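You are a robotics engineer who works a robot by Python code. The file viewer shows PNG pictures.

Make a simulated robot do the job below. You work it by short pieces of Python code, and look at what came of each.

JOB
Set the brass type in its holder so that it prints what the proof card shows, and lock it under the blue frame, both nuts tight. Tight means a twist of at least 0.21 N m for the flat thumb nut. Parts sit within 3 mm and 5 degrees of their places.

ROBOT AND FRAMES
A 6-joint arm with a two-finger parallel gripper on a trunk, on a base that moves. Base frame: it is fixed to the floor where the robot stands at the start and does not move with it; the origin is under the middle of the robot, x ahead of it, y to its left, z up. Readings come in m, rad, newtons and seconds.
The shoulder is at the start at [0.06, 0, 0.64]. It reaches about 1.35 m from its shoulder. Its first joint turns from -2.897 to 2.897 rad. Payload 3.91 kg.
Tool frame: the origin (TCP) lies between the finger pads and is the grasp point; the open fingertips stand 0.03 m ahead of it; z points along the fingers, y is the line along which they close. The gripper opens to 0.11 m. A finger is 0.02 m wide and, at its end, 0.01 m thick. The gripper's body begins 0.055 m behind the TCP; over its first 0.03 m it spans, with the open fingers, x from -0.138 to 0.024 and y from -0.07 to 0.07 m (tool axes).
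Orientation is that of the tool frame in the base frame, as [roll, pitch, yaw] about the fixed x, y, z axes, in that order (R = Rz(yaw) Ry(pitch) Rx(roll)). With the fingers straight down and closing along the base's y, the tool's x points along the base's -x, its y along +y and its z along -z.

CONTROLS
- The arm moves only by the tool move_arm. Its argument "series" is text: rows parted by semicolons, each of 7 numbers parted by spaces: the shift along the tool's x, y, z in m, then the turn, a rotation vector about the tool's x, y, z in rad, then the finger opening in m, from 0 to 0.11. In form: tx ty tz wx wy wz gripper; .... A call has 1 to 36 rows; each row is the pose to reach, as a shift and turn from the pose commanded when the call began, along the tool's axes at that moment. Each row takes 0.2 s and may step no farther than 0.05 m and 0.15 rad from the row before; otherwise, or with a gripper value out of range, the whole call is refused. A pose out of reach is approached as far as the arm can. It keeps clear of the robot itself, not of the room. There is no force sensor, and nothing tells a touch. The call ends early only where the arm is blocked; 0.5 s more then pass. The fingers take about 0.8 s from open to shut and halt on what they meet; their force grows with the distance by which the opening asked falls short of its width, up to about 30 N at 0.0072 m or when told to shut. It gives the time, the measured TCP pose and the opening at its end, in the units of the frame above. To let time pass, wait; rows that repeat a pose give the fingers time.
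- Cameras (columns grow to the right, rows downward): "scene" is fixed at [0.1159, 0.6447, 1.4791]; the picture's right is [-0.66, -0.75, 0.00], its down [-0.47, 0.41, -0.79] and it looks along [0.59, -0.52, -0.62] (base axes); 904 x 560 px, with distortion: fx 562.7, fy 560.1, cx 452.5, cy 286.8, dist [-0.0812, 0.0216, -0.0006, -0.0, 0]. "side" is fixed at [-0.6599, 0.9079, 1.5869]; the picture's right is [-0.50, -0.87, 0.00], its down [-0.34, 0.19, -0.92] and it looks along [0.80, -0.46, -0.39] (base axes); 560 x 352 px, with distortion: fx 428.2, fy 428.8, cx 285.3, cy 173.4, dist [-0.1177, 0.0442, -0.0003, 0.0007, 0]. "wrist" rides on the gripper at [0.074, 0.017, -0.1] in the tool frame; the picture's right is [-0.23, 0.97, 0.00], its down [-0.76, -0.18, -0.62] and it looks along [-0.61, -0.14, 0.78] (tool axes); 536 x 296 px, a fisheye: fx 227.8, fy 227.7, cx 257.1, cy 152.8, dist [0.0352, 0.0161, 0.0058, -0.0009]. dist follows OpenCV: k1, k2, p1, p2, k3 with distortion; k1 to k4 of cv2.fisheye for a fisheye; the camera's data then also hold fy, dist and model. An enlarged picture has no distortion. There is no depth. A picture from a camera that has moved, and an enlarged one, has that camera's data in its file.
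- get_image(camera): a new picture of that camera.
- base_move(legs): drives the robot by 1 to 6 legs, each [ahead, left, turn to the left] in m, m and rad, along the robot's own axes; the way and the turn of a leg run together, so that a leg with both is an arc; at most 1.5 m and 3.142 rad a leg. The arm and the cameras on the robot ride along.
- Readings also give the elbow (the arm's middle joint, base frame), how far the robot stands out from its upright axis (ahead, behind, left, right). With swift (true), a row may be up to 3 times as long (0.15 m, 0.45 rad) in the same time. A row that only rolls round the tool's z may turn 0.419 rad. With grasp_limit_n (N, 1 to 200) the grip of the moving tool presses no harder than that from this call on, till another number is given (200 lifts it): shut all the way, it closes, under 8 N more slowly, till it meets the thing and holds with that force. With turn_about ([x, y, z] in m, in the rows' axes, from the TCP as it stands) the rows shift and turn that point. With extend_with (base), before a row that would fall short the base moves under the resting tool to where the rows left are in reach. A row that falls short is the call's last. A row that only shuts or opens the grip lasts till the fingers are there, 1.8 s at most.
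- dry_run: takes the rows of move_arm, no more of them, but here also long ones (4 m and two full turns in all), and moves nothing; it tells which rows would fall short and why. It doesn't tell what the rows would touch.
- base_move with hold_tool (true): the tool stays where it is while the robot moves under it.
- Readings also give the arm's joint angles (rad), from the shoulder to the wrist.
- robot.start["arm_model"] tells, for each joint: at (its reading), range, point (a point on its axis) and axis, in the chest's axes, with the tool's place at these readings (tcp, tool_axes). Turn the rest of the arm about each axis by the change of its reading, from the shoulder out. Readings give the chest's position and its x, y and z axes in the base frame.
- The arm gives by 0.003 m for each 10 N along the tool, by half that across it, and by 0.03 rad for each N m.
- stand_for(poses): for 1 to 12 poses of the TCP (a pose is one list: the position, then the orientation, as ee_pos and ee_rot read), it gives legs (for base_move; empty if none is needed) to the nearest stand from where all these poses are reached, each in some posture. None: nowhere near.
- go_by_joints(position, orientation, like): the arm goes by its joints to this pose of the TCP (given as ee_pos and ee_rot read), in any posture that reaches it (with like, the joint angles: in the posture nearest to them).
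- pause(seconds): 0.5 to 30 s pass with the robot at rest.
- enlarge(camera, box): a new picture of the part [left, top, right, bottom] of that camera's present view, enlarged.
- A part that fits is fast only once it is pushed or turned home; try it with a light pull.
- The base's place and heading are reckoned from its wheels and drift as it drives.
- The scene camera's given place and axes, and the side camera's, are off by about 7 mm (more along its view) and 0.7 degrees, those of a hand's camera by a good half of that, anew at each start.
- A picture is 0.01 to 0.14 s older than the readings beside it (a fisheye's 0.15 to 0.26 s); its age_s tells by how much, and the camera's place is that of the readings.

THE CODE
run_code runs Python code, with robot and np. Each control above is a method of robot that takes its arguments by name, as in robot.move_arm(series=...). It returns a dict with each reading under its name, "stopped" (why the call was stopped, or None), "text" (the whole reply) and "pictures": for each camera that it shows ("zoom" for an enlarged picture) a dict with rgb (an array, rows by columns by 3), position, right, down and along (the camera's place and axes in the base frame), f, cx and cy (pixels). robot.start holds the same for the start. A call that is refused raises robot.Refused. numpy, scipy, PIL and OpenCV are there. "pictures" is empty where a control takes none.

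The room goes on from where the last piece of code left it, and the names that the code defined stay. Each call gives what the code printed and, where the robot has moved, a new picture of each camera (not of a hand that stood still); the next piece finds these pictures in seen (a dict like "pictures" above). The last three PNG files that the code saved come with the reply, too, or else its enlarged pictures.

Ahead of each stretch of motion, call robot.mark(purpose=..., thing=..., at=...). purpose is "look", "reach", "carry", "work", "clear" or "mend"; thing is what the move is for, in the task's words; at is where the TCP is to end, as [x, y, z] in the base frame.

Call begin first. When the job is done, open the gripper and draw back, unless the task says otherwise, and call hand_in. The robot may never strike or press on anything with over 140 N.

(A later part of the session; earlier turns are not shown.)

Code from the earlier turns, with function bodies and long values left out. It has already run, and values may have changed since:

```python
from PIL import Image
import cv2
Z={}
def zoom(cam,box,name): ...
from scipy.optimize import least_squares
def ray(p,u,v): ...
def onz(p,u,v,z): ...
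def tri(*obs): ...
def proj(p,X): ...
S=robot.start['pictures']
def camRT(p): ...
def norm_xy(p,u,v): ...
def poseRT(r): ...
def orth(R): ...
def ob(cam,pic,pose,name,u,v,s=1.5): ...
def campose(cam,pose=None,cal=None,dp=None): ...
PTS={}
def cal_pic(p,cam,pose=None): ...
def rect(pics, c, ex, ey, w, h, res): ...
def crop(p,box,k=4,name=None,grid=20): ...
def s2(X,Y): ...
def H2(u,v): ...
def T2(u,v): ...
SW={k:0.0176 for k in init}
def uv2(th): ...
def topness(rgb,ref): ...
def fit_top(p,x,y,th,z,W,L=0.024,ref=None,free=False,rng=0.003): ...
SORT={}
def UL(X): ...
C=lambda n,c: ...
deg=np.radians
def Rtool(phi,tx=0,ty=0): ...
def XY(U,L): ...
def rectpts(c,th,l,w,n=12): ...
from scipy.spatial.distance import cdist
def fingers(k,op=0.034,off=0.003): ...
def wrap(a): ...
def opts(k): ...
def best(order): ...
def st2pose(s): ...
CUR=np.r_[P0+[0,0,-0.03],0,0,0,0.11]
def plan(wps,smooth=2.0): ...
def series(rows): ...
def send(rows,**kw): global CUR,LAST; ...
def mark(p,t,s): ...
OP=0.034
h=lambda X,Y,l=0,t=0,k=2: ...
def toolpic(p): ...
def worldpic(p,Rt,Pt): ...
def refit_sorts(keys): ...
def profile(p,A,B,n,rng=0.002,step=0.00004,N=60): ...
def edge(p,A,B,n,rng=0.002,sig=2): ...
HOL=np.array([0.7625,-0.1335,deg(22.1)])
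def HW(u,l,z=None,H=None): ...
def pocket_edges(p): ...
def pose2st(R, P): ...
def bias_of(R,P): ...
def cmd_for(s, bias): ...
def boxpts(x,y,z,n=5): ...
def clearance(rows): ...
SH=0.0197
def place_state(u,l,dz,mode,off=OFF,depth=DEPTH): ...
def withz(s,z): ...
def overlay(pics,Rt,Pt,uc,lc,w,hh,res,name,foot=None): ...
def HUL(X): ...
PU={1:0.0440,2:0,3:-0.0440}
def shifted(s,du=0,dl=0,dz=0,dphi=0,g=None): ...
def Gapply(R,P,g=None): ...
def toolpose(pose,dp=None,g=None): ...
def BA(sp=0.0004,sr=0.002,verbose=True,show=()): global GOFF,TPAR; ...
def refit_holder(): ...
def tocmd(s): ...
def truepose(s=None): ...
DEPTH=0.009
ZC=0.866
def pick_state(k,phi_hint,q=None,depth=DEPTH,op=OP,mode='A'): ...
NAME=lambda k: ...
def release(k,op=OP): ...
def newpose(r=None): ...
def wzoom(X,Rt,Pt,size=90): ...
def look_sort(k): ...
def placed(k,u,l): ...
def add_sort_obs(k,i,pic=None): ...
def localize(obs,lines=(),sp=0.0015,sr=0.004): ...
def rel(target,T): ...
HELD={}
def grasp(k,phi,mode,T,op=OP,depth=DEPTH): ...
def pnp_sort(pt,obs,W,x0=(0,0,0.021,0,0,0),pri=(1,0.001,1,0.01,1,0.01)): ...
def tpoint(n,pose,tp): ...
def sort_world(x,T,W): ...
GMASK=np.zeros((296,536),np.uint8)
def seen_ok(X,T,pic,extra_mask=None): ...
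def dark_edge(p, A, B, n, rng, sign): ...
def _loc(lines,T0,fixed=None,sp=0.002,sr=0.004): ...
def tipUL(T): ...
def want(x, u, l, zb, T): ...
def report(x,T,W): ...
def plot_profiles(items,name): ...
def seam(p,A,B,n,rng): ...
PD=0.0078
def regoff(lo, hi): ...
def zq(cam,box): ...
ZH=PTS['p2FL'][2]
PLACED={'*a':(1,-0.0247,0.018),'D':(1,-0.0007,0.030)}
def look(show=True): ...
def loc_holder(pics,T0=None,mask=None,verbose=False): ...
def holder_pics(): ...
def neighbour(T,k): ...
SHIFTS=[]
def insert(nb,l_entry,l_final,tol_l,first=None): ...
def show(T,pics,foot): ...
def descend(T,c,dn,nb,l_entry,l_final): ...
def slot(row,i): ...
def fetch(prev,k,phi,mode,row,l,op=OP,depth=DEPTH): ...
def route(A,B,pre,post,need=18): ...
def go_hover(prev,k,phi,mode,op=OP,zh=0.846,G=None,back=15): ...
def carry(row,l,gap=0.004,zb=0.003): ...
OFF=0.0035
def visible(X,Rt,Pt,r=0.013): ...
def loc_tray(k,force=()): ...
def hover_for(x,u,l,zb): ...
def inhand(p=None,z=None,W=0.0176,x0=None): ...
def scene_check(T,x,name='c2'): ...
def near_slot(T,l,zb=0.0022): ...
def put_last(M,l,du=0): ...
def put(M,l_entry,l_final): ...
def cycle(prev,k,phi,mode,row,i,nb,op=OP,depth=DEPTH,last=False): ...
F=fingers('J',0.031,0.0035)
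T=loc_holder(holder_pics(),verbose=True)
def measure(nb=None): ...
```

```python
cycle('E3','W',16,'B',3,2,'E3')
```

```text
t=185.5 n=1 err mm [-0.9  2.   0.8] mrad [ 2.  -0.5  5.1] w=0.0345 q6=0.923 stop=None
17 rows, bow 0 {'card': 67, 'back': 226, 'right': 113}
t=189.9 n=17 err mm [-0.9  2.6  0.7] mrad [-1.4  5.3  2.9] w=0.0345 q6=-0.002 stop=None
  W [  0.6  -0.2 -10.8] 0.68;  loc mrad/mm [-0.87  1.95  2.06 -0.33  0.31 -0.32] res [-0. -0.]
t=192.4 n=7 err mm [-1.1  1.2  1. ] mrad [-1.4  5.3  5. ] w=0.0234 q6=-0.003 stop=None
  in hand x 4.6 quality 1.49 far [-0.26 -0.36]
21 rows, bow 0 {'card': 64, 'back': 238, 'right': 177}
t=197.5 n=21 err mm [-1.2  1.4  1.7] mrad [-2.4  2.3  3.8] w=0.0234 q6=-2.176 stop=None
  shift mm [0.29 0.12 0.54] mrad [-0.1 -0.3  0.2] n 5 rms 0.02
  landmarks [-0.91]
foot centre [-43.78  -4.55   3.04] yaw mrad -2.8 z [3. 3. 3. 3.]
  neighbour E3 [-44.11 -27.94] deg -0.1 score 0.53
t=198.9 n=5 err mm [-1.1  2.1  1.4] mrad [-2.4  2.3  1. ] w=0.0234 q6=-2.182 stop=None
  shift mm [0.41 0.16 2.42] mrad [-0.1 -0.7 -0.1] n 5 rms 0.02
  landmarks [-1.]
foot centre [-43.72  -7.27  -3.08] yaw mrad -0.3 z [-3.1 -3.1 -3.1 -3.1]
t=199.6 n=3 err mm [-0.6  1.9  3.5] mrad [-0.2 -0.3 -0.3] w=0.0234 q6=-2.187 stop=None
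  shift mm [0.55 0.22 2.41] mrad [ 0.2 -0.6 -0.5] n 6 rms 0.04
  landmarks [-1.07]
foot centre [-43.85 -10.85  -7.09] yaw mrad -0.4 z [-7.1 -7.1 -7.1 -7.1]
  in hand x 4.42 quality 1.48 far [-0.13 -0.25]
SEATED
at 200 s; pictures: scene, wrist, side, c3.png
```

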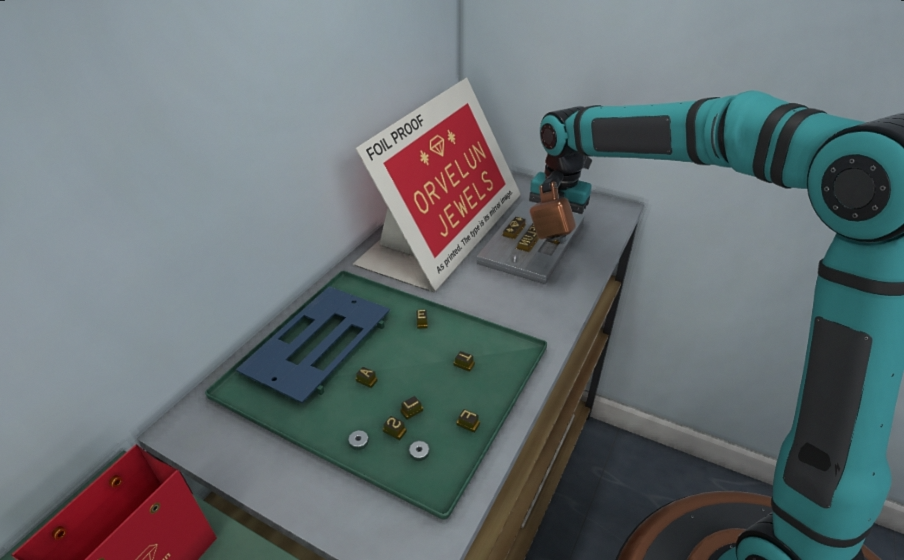

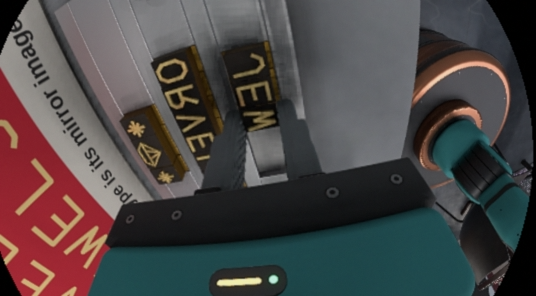

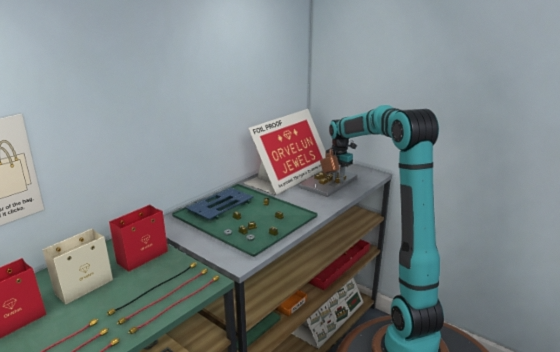

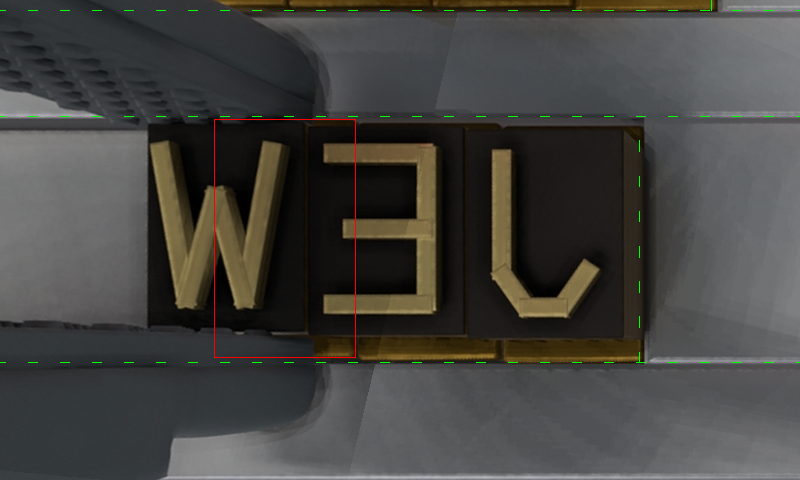

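```python
cycle('W','E2',54,'A',3,3,'W')
```

```text
t=200.2 n=1 err mm [-1.7  1.1  1.4] mrad [ 0.5 -2.2 -0.3] w=0.0347 q6=-2.189 stop=None
14 rows, bow 0 {'card': 38, 'back': 124, 'right': 170}
t=203.9 n=14 err mm [-0.7  0.6  2.4] mrad [-0.1 -0.3 -2.5] w=0.0347 q6=-0.628 stop=None
  E2 [-1.4  0.   1.1] 0.55;  loc mrad/mm [-0.1  -1.32 -0.71  0.91 -0.37  1.07] res [-0.1  0.1]
t=206.2 n=7 err mm [-0.5  1.6  0.9] mrad [-3.5  3.4 -1.2] w=0.0234 q6=-0.627 stop=None
  in hand x -4.6 quality 1.48 far [ 0.7  -0.58]
24 rows, bow 0.06 {'card': 26, 'back': 124, 'right': 156}
t=212.0 n=24 err mm [-0.7  0.7  0.9] mrad [ 0.9 -3.1 -3.8] w=0.0234 q6=0.986 stop=None
  shift mm [ 0.27 -0.34  0.33] mrad [-0.8  1.9  0.1] n 16 rms 0.12
  landmarks [0.7 1.2]
foot centre [-43.86  11.22   2.83] yaw mrad -2.9 z [2.8 2.9 2.9 2.8]
t=213.4 n=5 err mm [-1.4  1.3  1.5] mrad [ 2.4 -1.4  3.3] w=0.0234 q6=0.977 stop=None
  shift mm [-0.    0.91  1.61] mrad [-0.   1.7  2.7] n 17 rms 0.13
  landmarks [0.45 0.93]
foot centre [-43.64  11.87  -3.9 ] yaw mrad 2.6 z [-3.9 -3.9 -3.9 -3.9]
t=214.6 n=3 err mm [-1.1  0.8  1.5] mrad [ 2.5  0.8 -3.1] w=0.0234 q6=0.979 stop=None
  shift mm [0.31 0.61 0.99] mrad [-0.3  1.7  2.8] n 15 rms 0.14
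  landmarks [0.21 0.73]
foot centre [-43.85   7.35  -8.51] yaw mrad 0.1 z [-8.5 -8.5 -8.5 -8.5]
  in hand x -4.74 quality 1.5 far [ 0.89 -0.84]
SEATED
at 215 s; pictures: scene, wrist, side, c3.png
```

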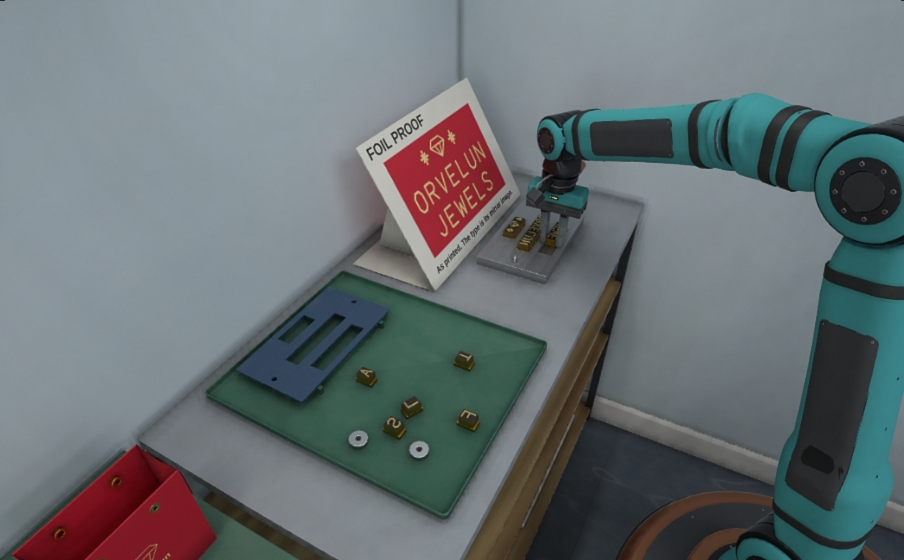

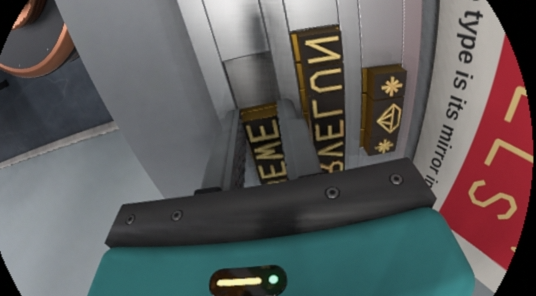

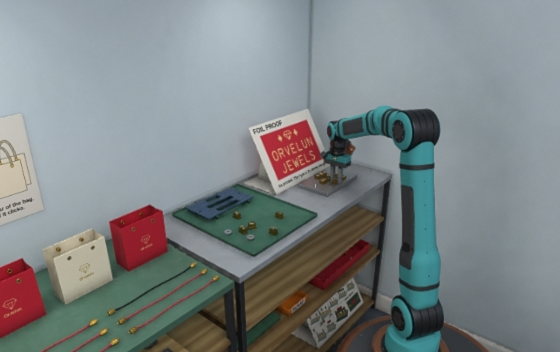

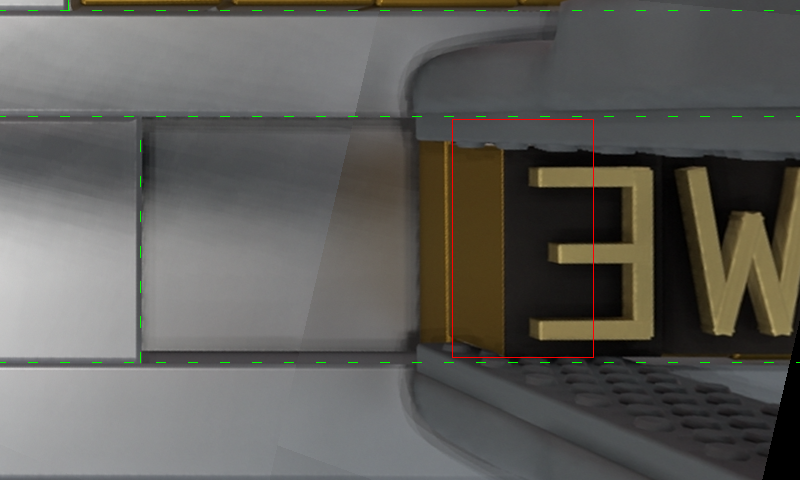

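```python
M=cycle('E2','L2',-4,'B',3,4,'E2',last=True);loc_holder(M[3],verbose=True)
overlay(M[3][::-1],*M[0],-0.03,0.03,0.16,0.11,0.000135,'c2',M[4])
```

```text
t=215.1 n=1 err mm [-1.7  1.2  1.6] mrad [ 2.5  0.8 -3.1] w=0.0346 q6=0.979 stop=None
17 rows, bow 0 {'card': 47, 'back': 175, 'right': 151}
t=219.6 n=17 err mm [0.2 1.1 2.9] mrad [ 0.5 -0.5 -1.5] w=0.0346 q6=0.67 stop=None
  L2 [-1.3 -0.2  0.8] 0.72;  S [-1.3 -0.6  4.6] 0.67;  F [-0.8 -0.3  7. ] 0.73;  loc mrad/mm [ 0.74 -1.63 -1.46  0.79  0.33  0.9 ] res [-0.2  0.1  0.2 -0.   0.3 -0.2]
t=221.8 n=7 err mm [-0.8  1.6  1. ] mrad [-1.5  1.7 -1. ] w=0.0234 q6=0.668 stop=None
  in hand x 3.64 quality 1.5 far [-0.5  -0.54]
24 rows, bow 0 {'card': 74, 'back': 176, 'right': 211}
t=227.7 n=24 err mm [-0.4  2.3  1.5] mrad [-1.2 -0.7  3.8] w=0.0234 q6=-2.138 stop=None
  shift mm [0.54 0.22 1.59] mrad [-0.3 -1.3  1.5] n 7 rms 0.05
  landmarks [-0.27 -0.33  0.06]
foot centre [-43.47  30.45   4.09] yaw mrad -1.5 z [4.1 4.1 4.1 4.1]
  neighbour E2 [-43.5    8.77] deg 0.0 score 0.48
[('s', (59, 53, 0), -0.06), ('s', (59, 66, 0), -0.03), ('s', (59, 78, 0), -0.01), ('s', (29, 42, 0), 0.02), ('s', (29, 54, 0), 0.04), ('s', (29, 65, 0), 0.07), ('s', (29, -41, 0), -0.06)]
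  shift mm [0.54 0.22 1.59] mrad [-0.3 -1.3  1.5] n 7 rms 0.05
at 228 s; pictures: scene, wrist, side, c3.png, c2.png
```

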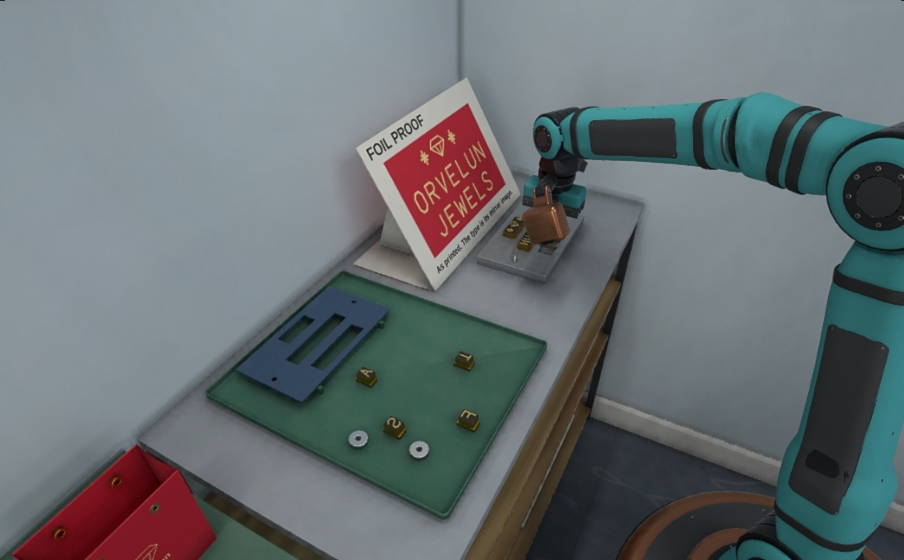

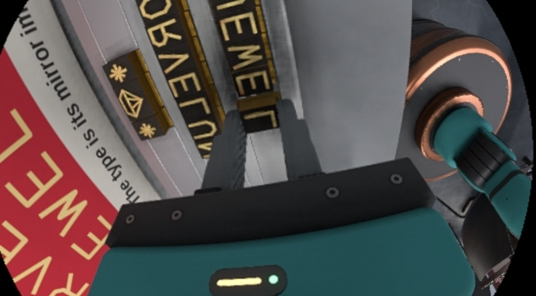

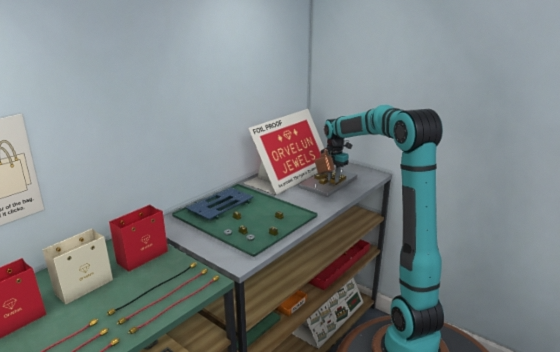

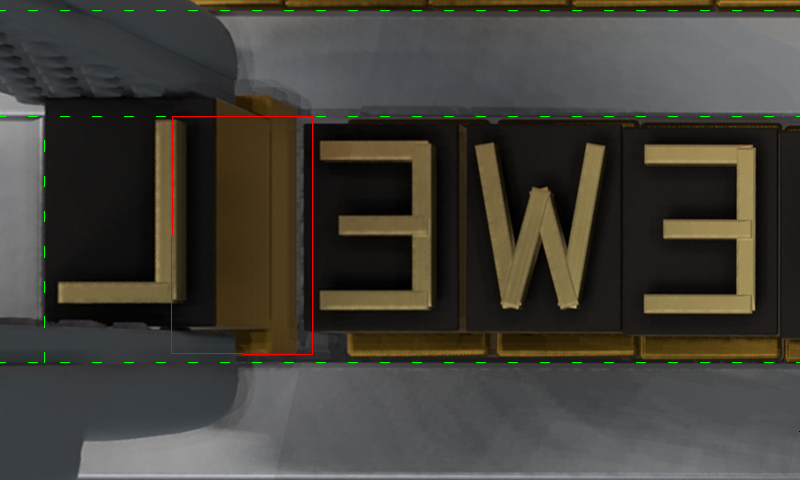

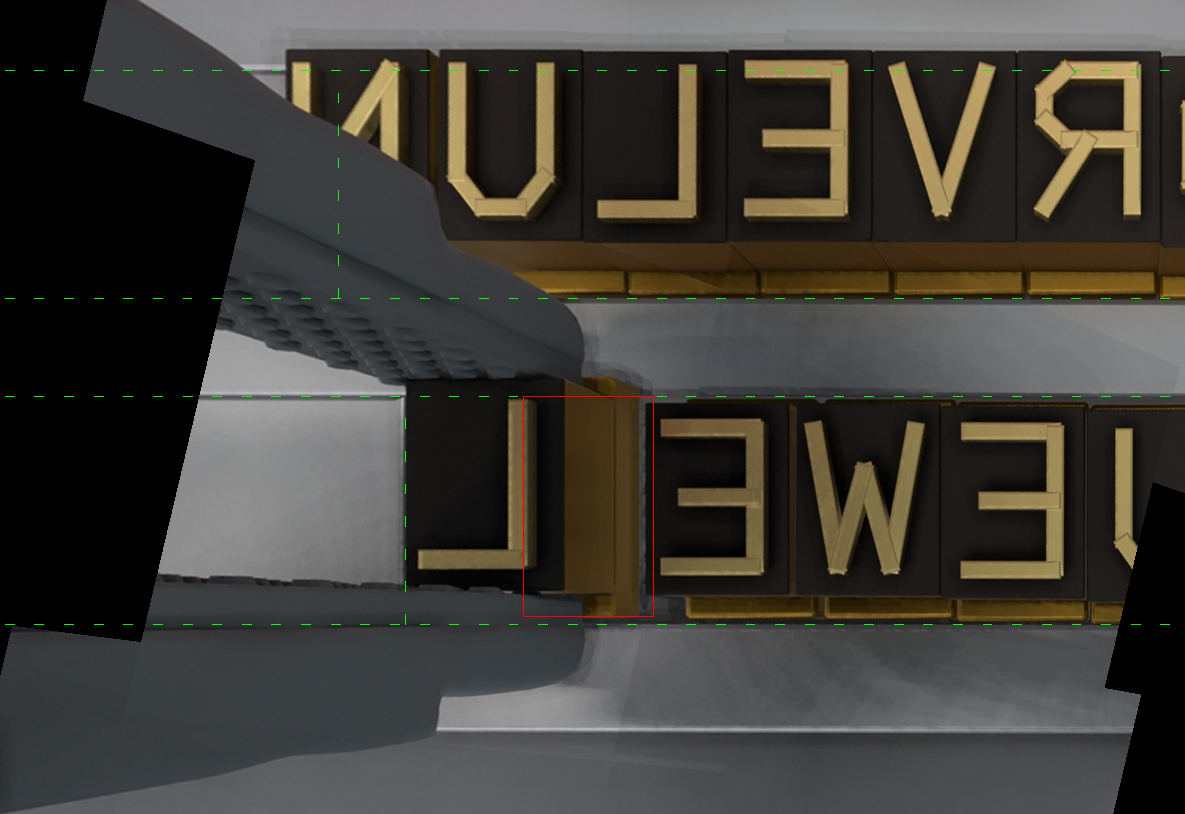

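```python
GMB=GMASK.copy();cv2.fillPoly(GMB,[np.array([(246,134),(280,129),(287,178),(245,184)])],0)
_lh=loc_holder
def loc_holder(pics,T0=None,mask=None,verbose=False): return _lh(pics,T0,GMB if (mask is None and HELD.get('mode')=='B') else mask,verbose)
_hp=holder_pics
def holder_pics(): return _hp()+[zq('wrist',[220,115,310,205])]
M=measure('E2');T=loc_holder(M[3],verbose=True)
a,b=uv2(HOL[2]);print('near edge',[round(seam(worldpic(Z['wd'],*T),HW(-0.0738,l),HW(-0.0738,l+0.01),a,0.001)[0]*1000,2) for l in(-0.005,0.005,0.015)])
```

```text
shift mm [0.54 0.22 1.59] mrad [-0.3 -1.3  1.5] n 7 rms 0.05
  landmarks [-0.27 -0.34  0.07]
foot centre [-43.47  30.46   4.09] yaw mrad -1.5 z [4.1 4.1 4.1 4.1]
  neighbour E2 [-43.5    8.77] deg 0.0 score 0.53
[('s', (59, 53, 0), -0.06), ('s', (59, 66, 0), -0.03), ('s', (59, 78, 0), -0.01), ('s', (29, 42, 0), 0.02), ('s', (29, 54, 0), 0.04), ('s', (29, 65, 0), 0.07), ('s', (29, -41, 0), -0.06)]
  shift mm [0.54 0.22 1.59] mrad [-0.3 -1.3  1.5] n 7 rms 0.05
near edge [np.float64(-0.03), np.float64(-0.06), np.float64(-0.03)]
at 228 s; pictures: 718_zoom.png, 719_zoom.png, 720_zoom.png
```

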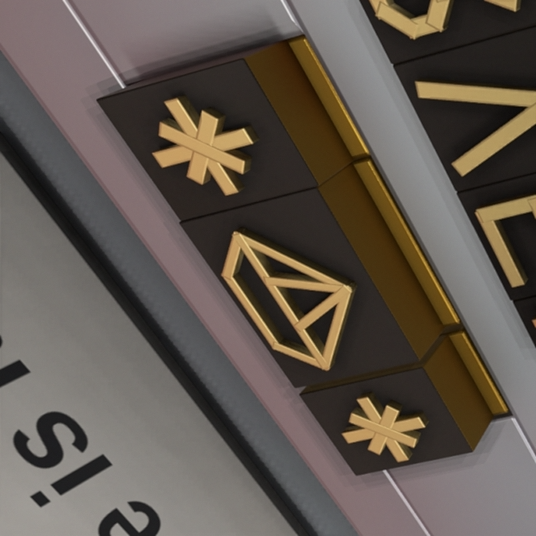

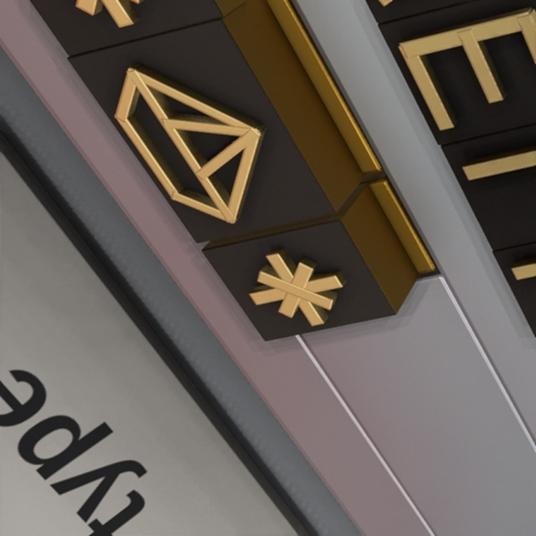

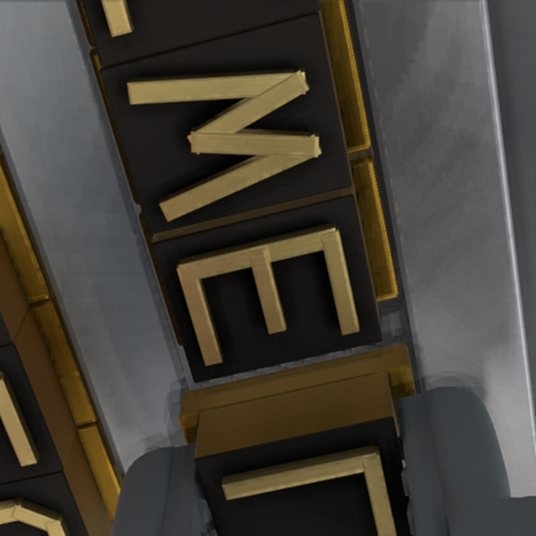

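```python
def loc_holder(pics,T0=None,mask=None,verbose=False):
    T=_lh(pics,T0,mask,verbose)
    if HELD.get('mode')=='B' and HELD.get('row')==3:
        a,b=uv2(HOL[2]);l0=HELD['l']-0.035;o=[seam(worldpic(Z['wd'],*T),HW(-0.0738,l),HW(-0.0738,l+0.01),a,0.0015) for l in(l0,l0+0.01,l0+0.02)]
        o=[d for d,c in o if c>8]
        if o: T=(T[0],T[1]-0.8*np.median(o)*a);print('  near edge',np.round(np.array(o)*1000,2))
    return T
holder_pics=_hp
l=slot(3,4);ok=put(M,0.0088+0.018+0.0024,l-0.0007);assert ok
PLACED['L2']=(3,max(l,SHIFTS[-1][2][1]+0.0003),0.018)
M=cycle('L2','S',109,'B',3,5,'L2',last=True)
```

```text
t=229.0 n=5 err mm [ 0.1 -0.   0.3] mrad [-1.6  0.4  1.3] w=0.0234 q6=-2.14 stop=None
  shift mm [0.48 0.19 1.47] mrad [-0.1 -1.1  1. ] n 6 rms 0.05
  near edge [-0.08 -0.11 -0.08]
  landmarks [-0.64 -0.66]
foot centre [-43.86  29.48  -4.02] yaw mrad -0.6 z [-4. -4. -4. -4.]
t=229.9 n=3 err mm [-1.   2.   2.1] mrad [ 4.   2.5 -0.3] w=0.0234 q6=-2.147 stop=None
  shift mm [1.05 0.41 1.77] mrad [ 1.1 -0.7 -1.1] n 4 rms 0.04
  near edge [0.04 0.07 0.27]
  landmarks [-1.4 -1.5]
foot centre [-43.51  25.7   -7.73] yaw mrad -2.0 z [-7.8 -7.7 -7.7 -7.7]
  in hand x 3.54 quality 1.5 far [-0.47 -0.5 ]
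SEATED
t=230.6 n=1 err mm [0.  0.9 0.4] mrad [1.2 1.4 1.7] w=0.0344 q6=-2.147 stop=None
18 rows, bow 0 {'card': 108, 'back': 267, 'right': 205}
t=235.1 n=18 err mm [-0.7  2.8  3.1] mrad [0.3 1.  2.2] w=0.0344 q6=-1.23 stop=None
  S [-0.3 -2.2 -3. ] 0.67;  A [-1.  -2.4 -4.8] 0.61;  loc mrad/mm [ 0.46 -0.51  2.47  0.27  1.79  0.93] res [-0.1 -0.   0.1  0.2]
t=237.4 n=7 err mm [-0.4  1.7  2.2] mrad [-2.3  2.4  2.7] w=0.0234 q6=-1.229 stop=None
  in hand x 2.64 quality 1.48 far [-0.23 -0.29]
20 rows, bow 0 {'card': 109, 'back': 267, 'right': 228}
t=242.7 n=20 err mm [ 0.8  0.4 -0. ] mrad [ 2.9 -0.1 -2.2] w=0.0234 q6=-2.114 stop=None
  shift mm [0.07 0.03 0.88] mrad [ 1.1 -0.2 -1.3] n 8 rms 0.05
  near edge [-0.33 -0.36 -0.38]
  landmarks [0.9  1.12 1.62]
foot centre [-43.71  47.75   3.38] yaw mrad -4.3 z [3.4 3.4 3.4 3.4]
  neighbour L2 [-43.5   26.29] deg -0.3 score 0.56
at 243 s; pictures: scene, wrist, side, c3.png
```

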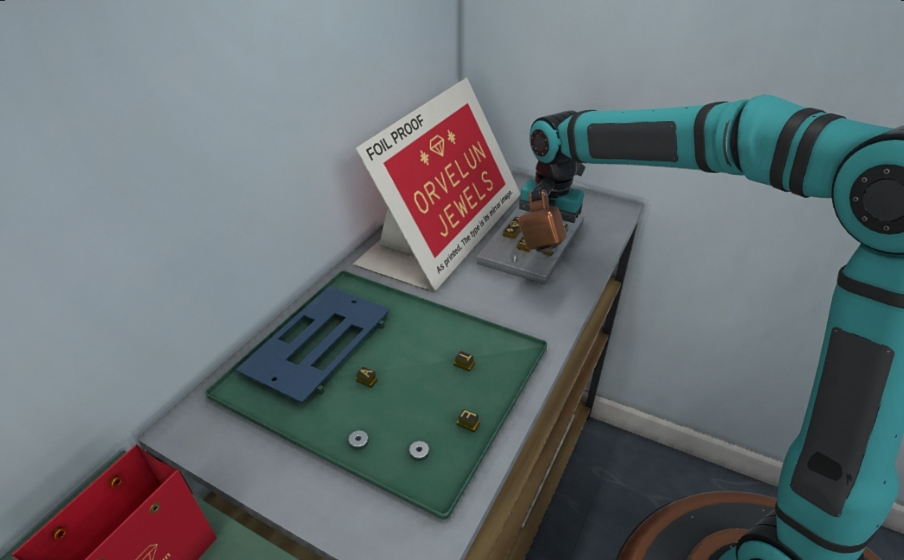

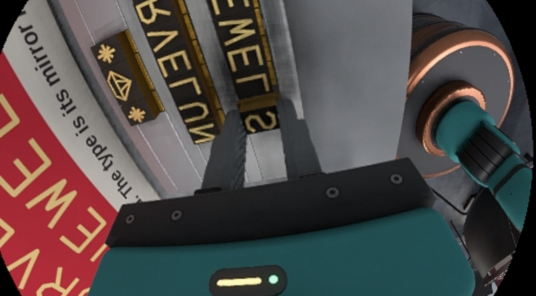

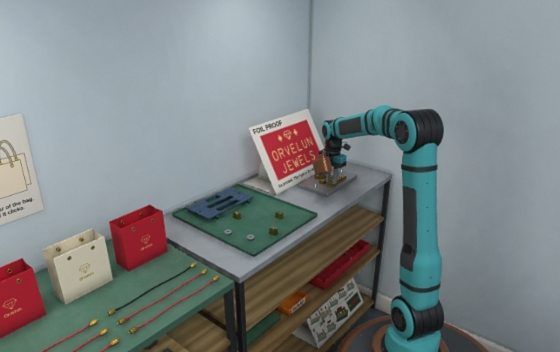

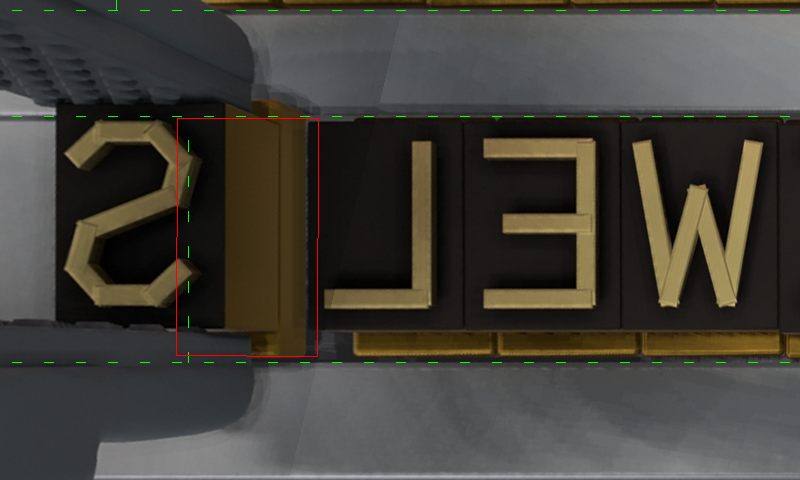

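```python
PLACED['L2']=(3,0.0263,0.018)
M=near_slot(M[0],0.0441,0.0016);c=M[1]
print(c*1000)
if abs(c[0]-PU[3])<0.0009 and 0.0438<c[1]<0.0458: put_last(M,min(c[1],0.0451),0.0002)
```

```text
t=243.5 n=3 err mm [-0.4  1.3  1.4] mrad [-2.  -6.5  2.5] w=0.0234 q6=-2.124 stop=None
  shift mm [0.4  0.16 1.49] mrad [ 0.1 -1.   0.4] n 8 rms 0.03
  near edge [-0.41 -0.41 -0.43]
  landmarks [-0.14 -0.04  0.49]
foot centre [-43.59  44.87   2.21] yaw mrad 1.8 z [2.2 2.2 2.2 2.2]
[-43.5874  44.8684   2.2097]
t=244.5 n=3 err mm [-0.3  1.6  1.8] mrad [-2.8 -4.6  4.2] w=0.0234 q6=-2.122 stop=None
  shift mm [0.66 0.26 2.28] mrad [-0.  -1.5  1. ] n 7 rms 0.07
  near edge [-0.33 -0.33 -0.28]
  landmarks [-0.62 -0.54 -0.08]
foot centre [-43.56  45.21  -2.92] yaw mrad 0.5 z [-2.9 -2.9 -2.9 -2.9]
t=245.2 n=3 err mm [-1.2  3.1  2.5] mrad [-2.1 -6.4  4.8] w=0.0234 q6=-2.124 stop=None
  shift mm [1.   0.39 3.31] mrad [-0.  -1.8  1.1] n 7 rms 0.07
  near edge [-0.31 -0.28 -0.21]
  landmarks [-0.97 -0.97 -0.48]
foot centre [-43.66  45.49  -7.07] yaw mrad 0.1 z [-7.1 -7.  -7.  -7.1]
at 245 s; pictures: scene, wrist, side, c3.png
```

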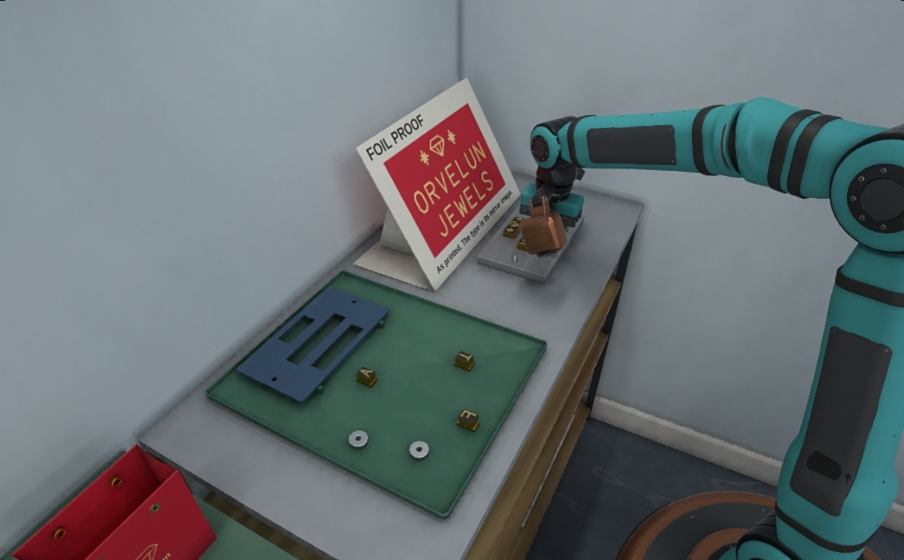

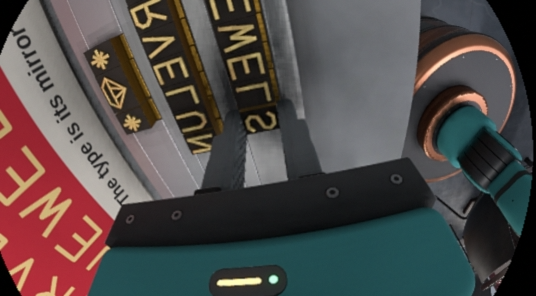

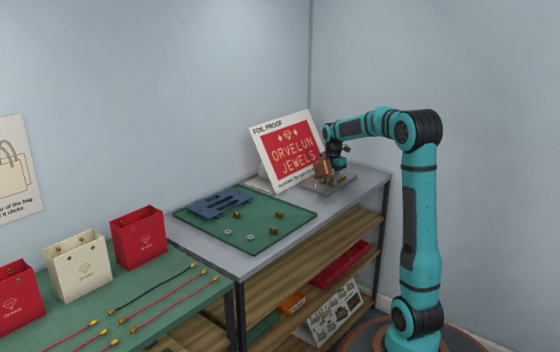

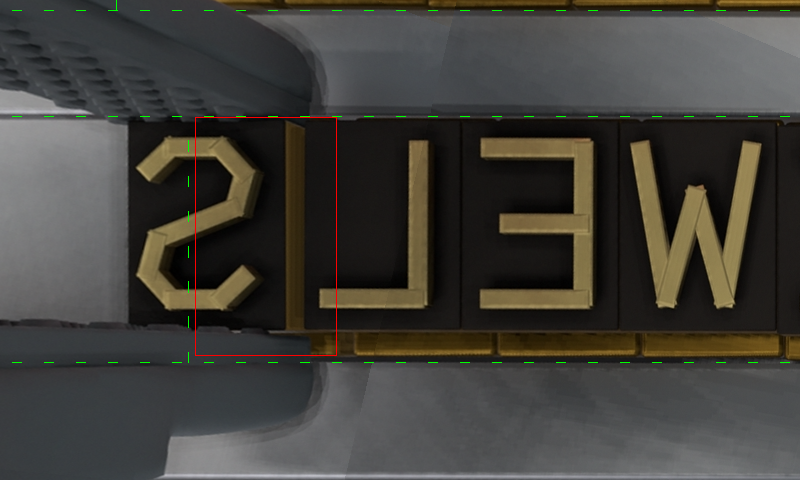

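```python
FP=[zq('scene',b) for b in([232,322,382,416],[262,280,412,374])]
fp=[cal_pic(p,'scene') for p in FP]
ZF=0.8217
FR=np.r_[(PTS['fh1'][:2]+PTS['fh2'][:2])/2,deg(21.3)]
def FW(u,l,z=None): return HW(u,l,ZF if z is None else z,FR)
a,b=uv2(FR[2]);Image.fromarray(rect(fp,FW(0,0),-b,-a,0.27,0.16,0.0002)).save('c1.png')
def edge_any(pics,A,B,n,rng=0.002):
    for p in pics:
        q=proj(p,np.array([A,B]))
        if (q>15).all() and (q[:,0]<p['rgb'].shape[1]-15).all() and (q[:,1]<p['rgb'].shape[0]-15).all(): return edge(p,A,B,n,rng)[0]
    return np.nan
p5=worldpic(Z['h5c'],*toolpose(5));Image.fromarray(rect([p5],FW(0,-0.06),-b,-a,0.15,0.16,0.00016)).save('c2.png')
crop(FP[0],[200,150,600,500],3,'c3',50)
```

```text
at 245 s; pictures: c1.png, c2.png, c3.png
```

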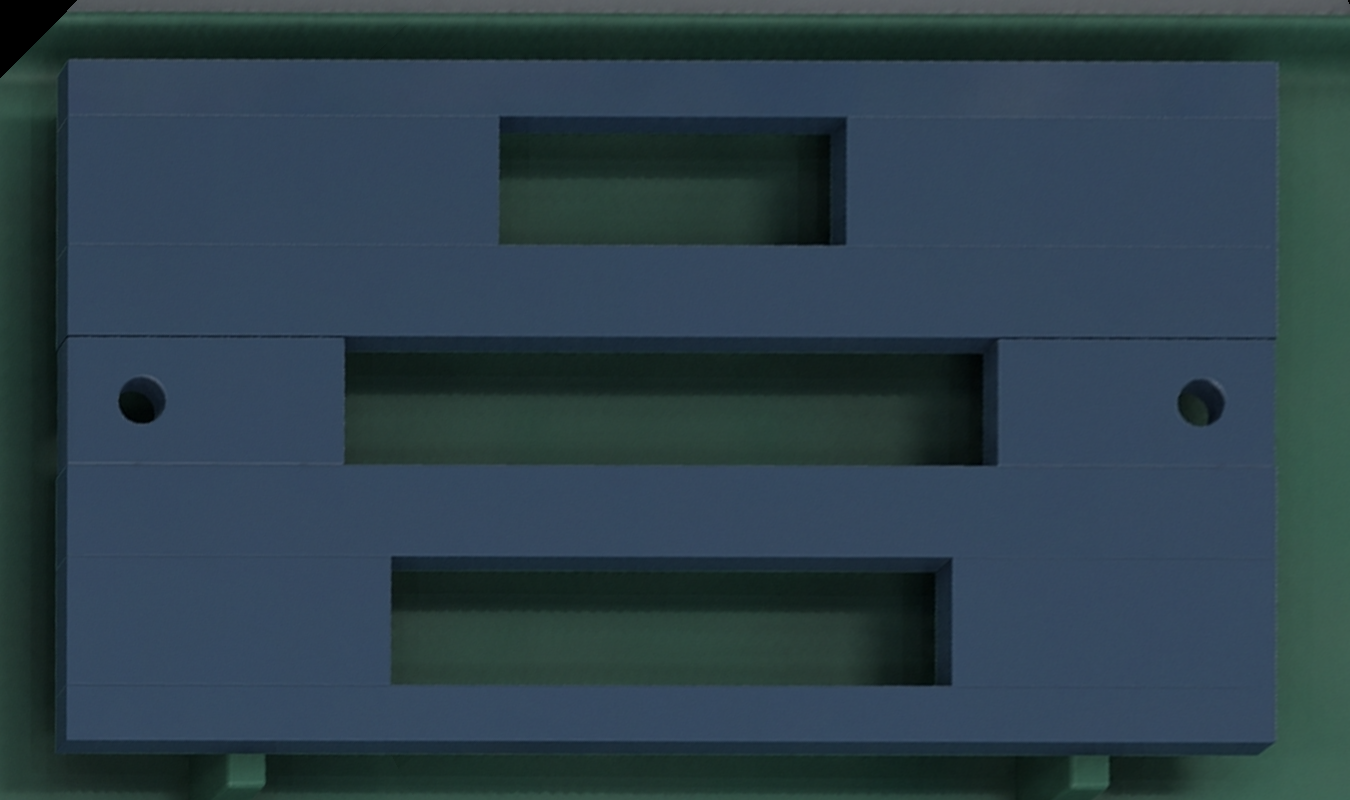

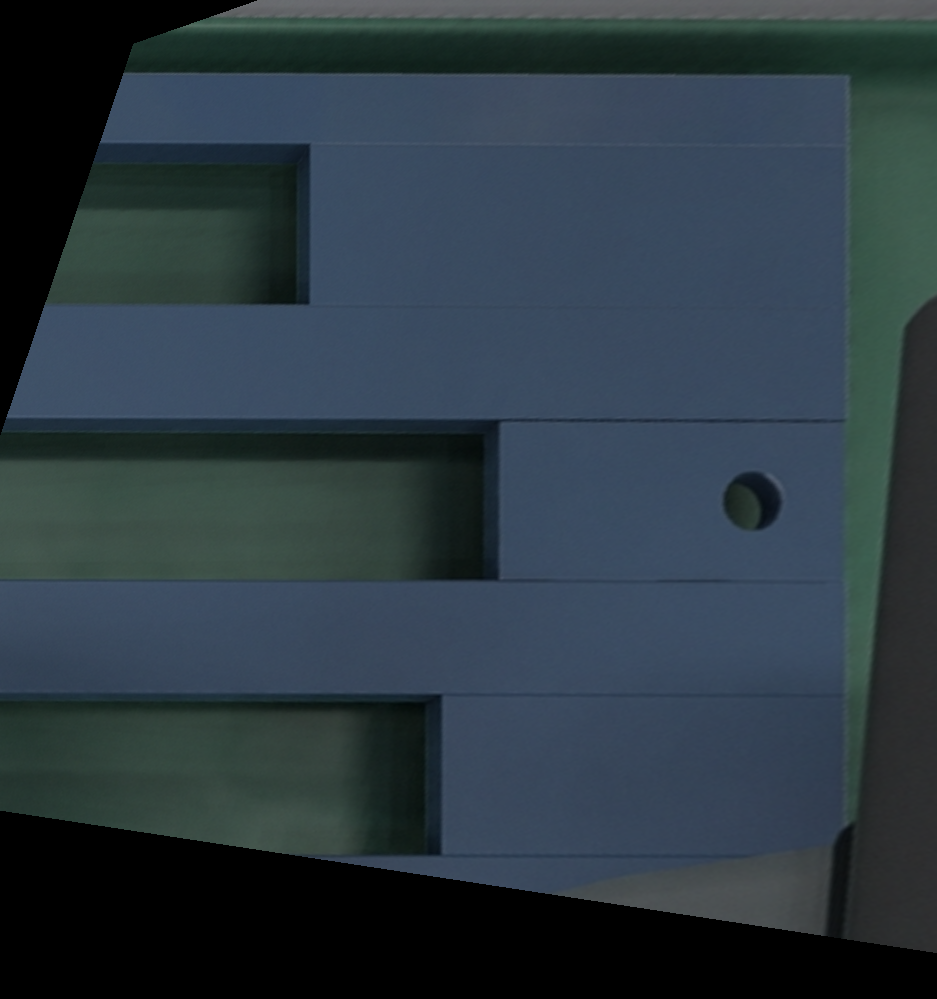

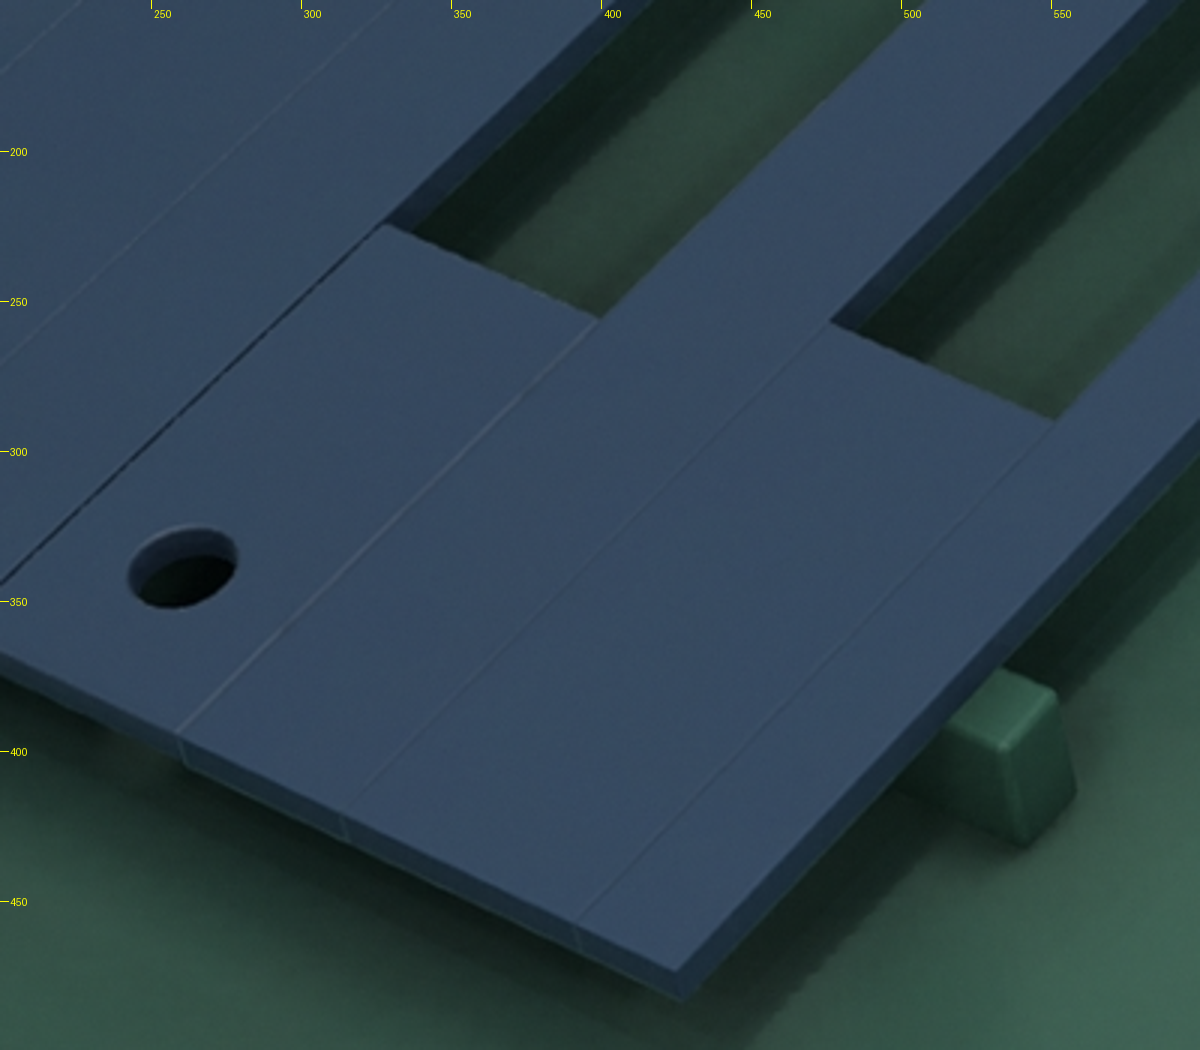

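```python
ZS=ZH-PD+SH
pics=holder_pics();T,c,_,_,_=measure();REF=[worldpic(p,*T) for p in pics+[zq('wrist',[70,20,160,110])]]
a,b=uv2(HOL[2]);Image.fromarray(rect(REF[::-1],HW(0,0,ZS),-b,-a,0.15,0.13,0.000125)).save('c1.png')
def ucentre(pics,u0,l,z=None):
    z=ZS if z is None else z;o=[edge_any(pics,HW(u0+s*0.012,l-0.005,z),HW(u0+s*0.012,l+0.005,z),a,0.0011) for s in(1,-1)];return np.array(o)*1000
SU={}
for k,(row,l,w) in PLACED.items():
    o=ucentre(REF,PU[row],l);print(k,round(l*1000,1),o.round(2),round(o.mean(),2));SU[k]=o
# frame pose from the scene camera
WW=0.0128;WL={1:0.0347,2:0.06535,3:0.0561};FT=0.004
def fit_frame(pics,F0,z,rng=0.002,only=None):
    F=F0.copy()
    for it in range(3):
        a,b=uv2(F[2]);A=[];y=[]
        for k in(1,2,3):
            for s in(1,-1):
                for l0 in np.arange(-WL[k]+0.004,WL[k]-0.014,0.014):
                    if only and not only(k,s,l0): continue
                    y.append(edge_any(pics,HW(PU[k]+s*WW,l0,z,F),HW(PU[k]+s*WW,l0+0.011,z,F),a,rng if it==0 else 0.001));A.append([1,0,-(l0+0.0055)])
                if only and not only(k,0,s*WL[k]): continue
                y.append(edge_any(pics,HW(PU[k]-.007,s*WL[k],z,F),HW(PU[k]+.007,s*WL[k],z,F),b,rng if it==0 else 0.001));A.append([0,1,PU[k]])
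        A=np.array(A);y=np.array(y);m=np.isfinite(y);A=A[m];y=y[m]
        d=least_squares(lambda d:(A@d-y)/0.0001,np.zeros(3),loss='cauchy',x_scale=0.001).x;F[:2]=HW(d[0],d[1],z,F)[:2];F[2]+=d[2]
    print('frame',F,np.degrees(F[2]),'n',len(y),'mad',np.median(np.abs(A@d-y))*1000);return F
FR=fit_frame(fp,FR+[0,0,-0.002],ZF)
GF=np.r_[FR[:2],ZF-0.0045,FR[2]+np.pi/2,0,0,0.076]
s=CUR.copy();s[6]=OP;mark('clear',NAME('S'),withz(s,ZC));send([s])
Hv=withz(tocmd(GF),0.842);A=withz(CUR,ZC);rows,cl=route(A,withz(Hv,ZC),[(A,0.022)],[(Hv,0.014)]);assert cl['back']>20
mark('reach','blue frame',tocmd(GF));send(rows)
Z['sb']=zq('scene',[455,190,605,284]);Image.fromarray(Z['sb']['rgb']).save('c2.png')
```

```text
shift mm [0.98 0.38 3.33] mrad [-0.  -1.8  1.2] n 7 rms 0.08
  near edge [-0.31 -0.33 -0.21]
  landmarks [-0.96 -0.95 -0.46]
foot centre [-43.66  45.48  -7.04] yaw mrad 0.2 z [-7.1 -7.  -7.  -7.1]
*a -25.0 [-0.66 -0.45] -0.56
D -0.8 [-0.81  0.23] -0.29
*b 23.7 [ nan 0.53] nan
O -55.1 [nan nan] nan
R -36.6 [0.13 0.29] 0.21
V -18.3 [0.19 0.35] 0.27
E1 -0.8 [-0.87  0.5 ] -0.19
L1 17.2 [0.19 0.32] 0.26
U 35.4 [0.46 0.59] 0.52
N 53.8 [0.53 0.67] 0.6
J -46.1 [nan nan] nan
E3 -27.7 [0.27  nan] nan
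W -10.2 [0.59 0.39] 0.49
E2 7.8 [0.66 0.17] 0.41
L2 26.3 [0.73 0.53] 0.63
S 44.8 [0.91 0.87] 0.89
frame [0.7827 0.376  0.3694] 21.164344059795983 n 46 mad 0.025603711735734964
t=245.8 n=1 err mm [-0.5  1.   1.3] mrad [-0.2 -5.7  4.8] w=0.0343 q6=-2.126 stop=None
17 rows, bow 0.02 {'card': 28, 'back': 58, 'right': 225}
t=250.5 n=17 err mm [0.4 1.3 1.9] mrad [ 1.2 -4.  -2.8] w=0.0757 q6=-1.456 stop=None
at 251 s; pictures: scene, wrist, side, c1.png, c2.png
```

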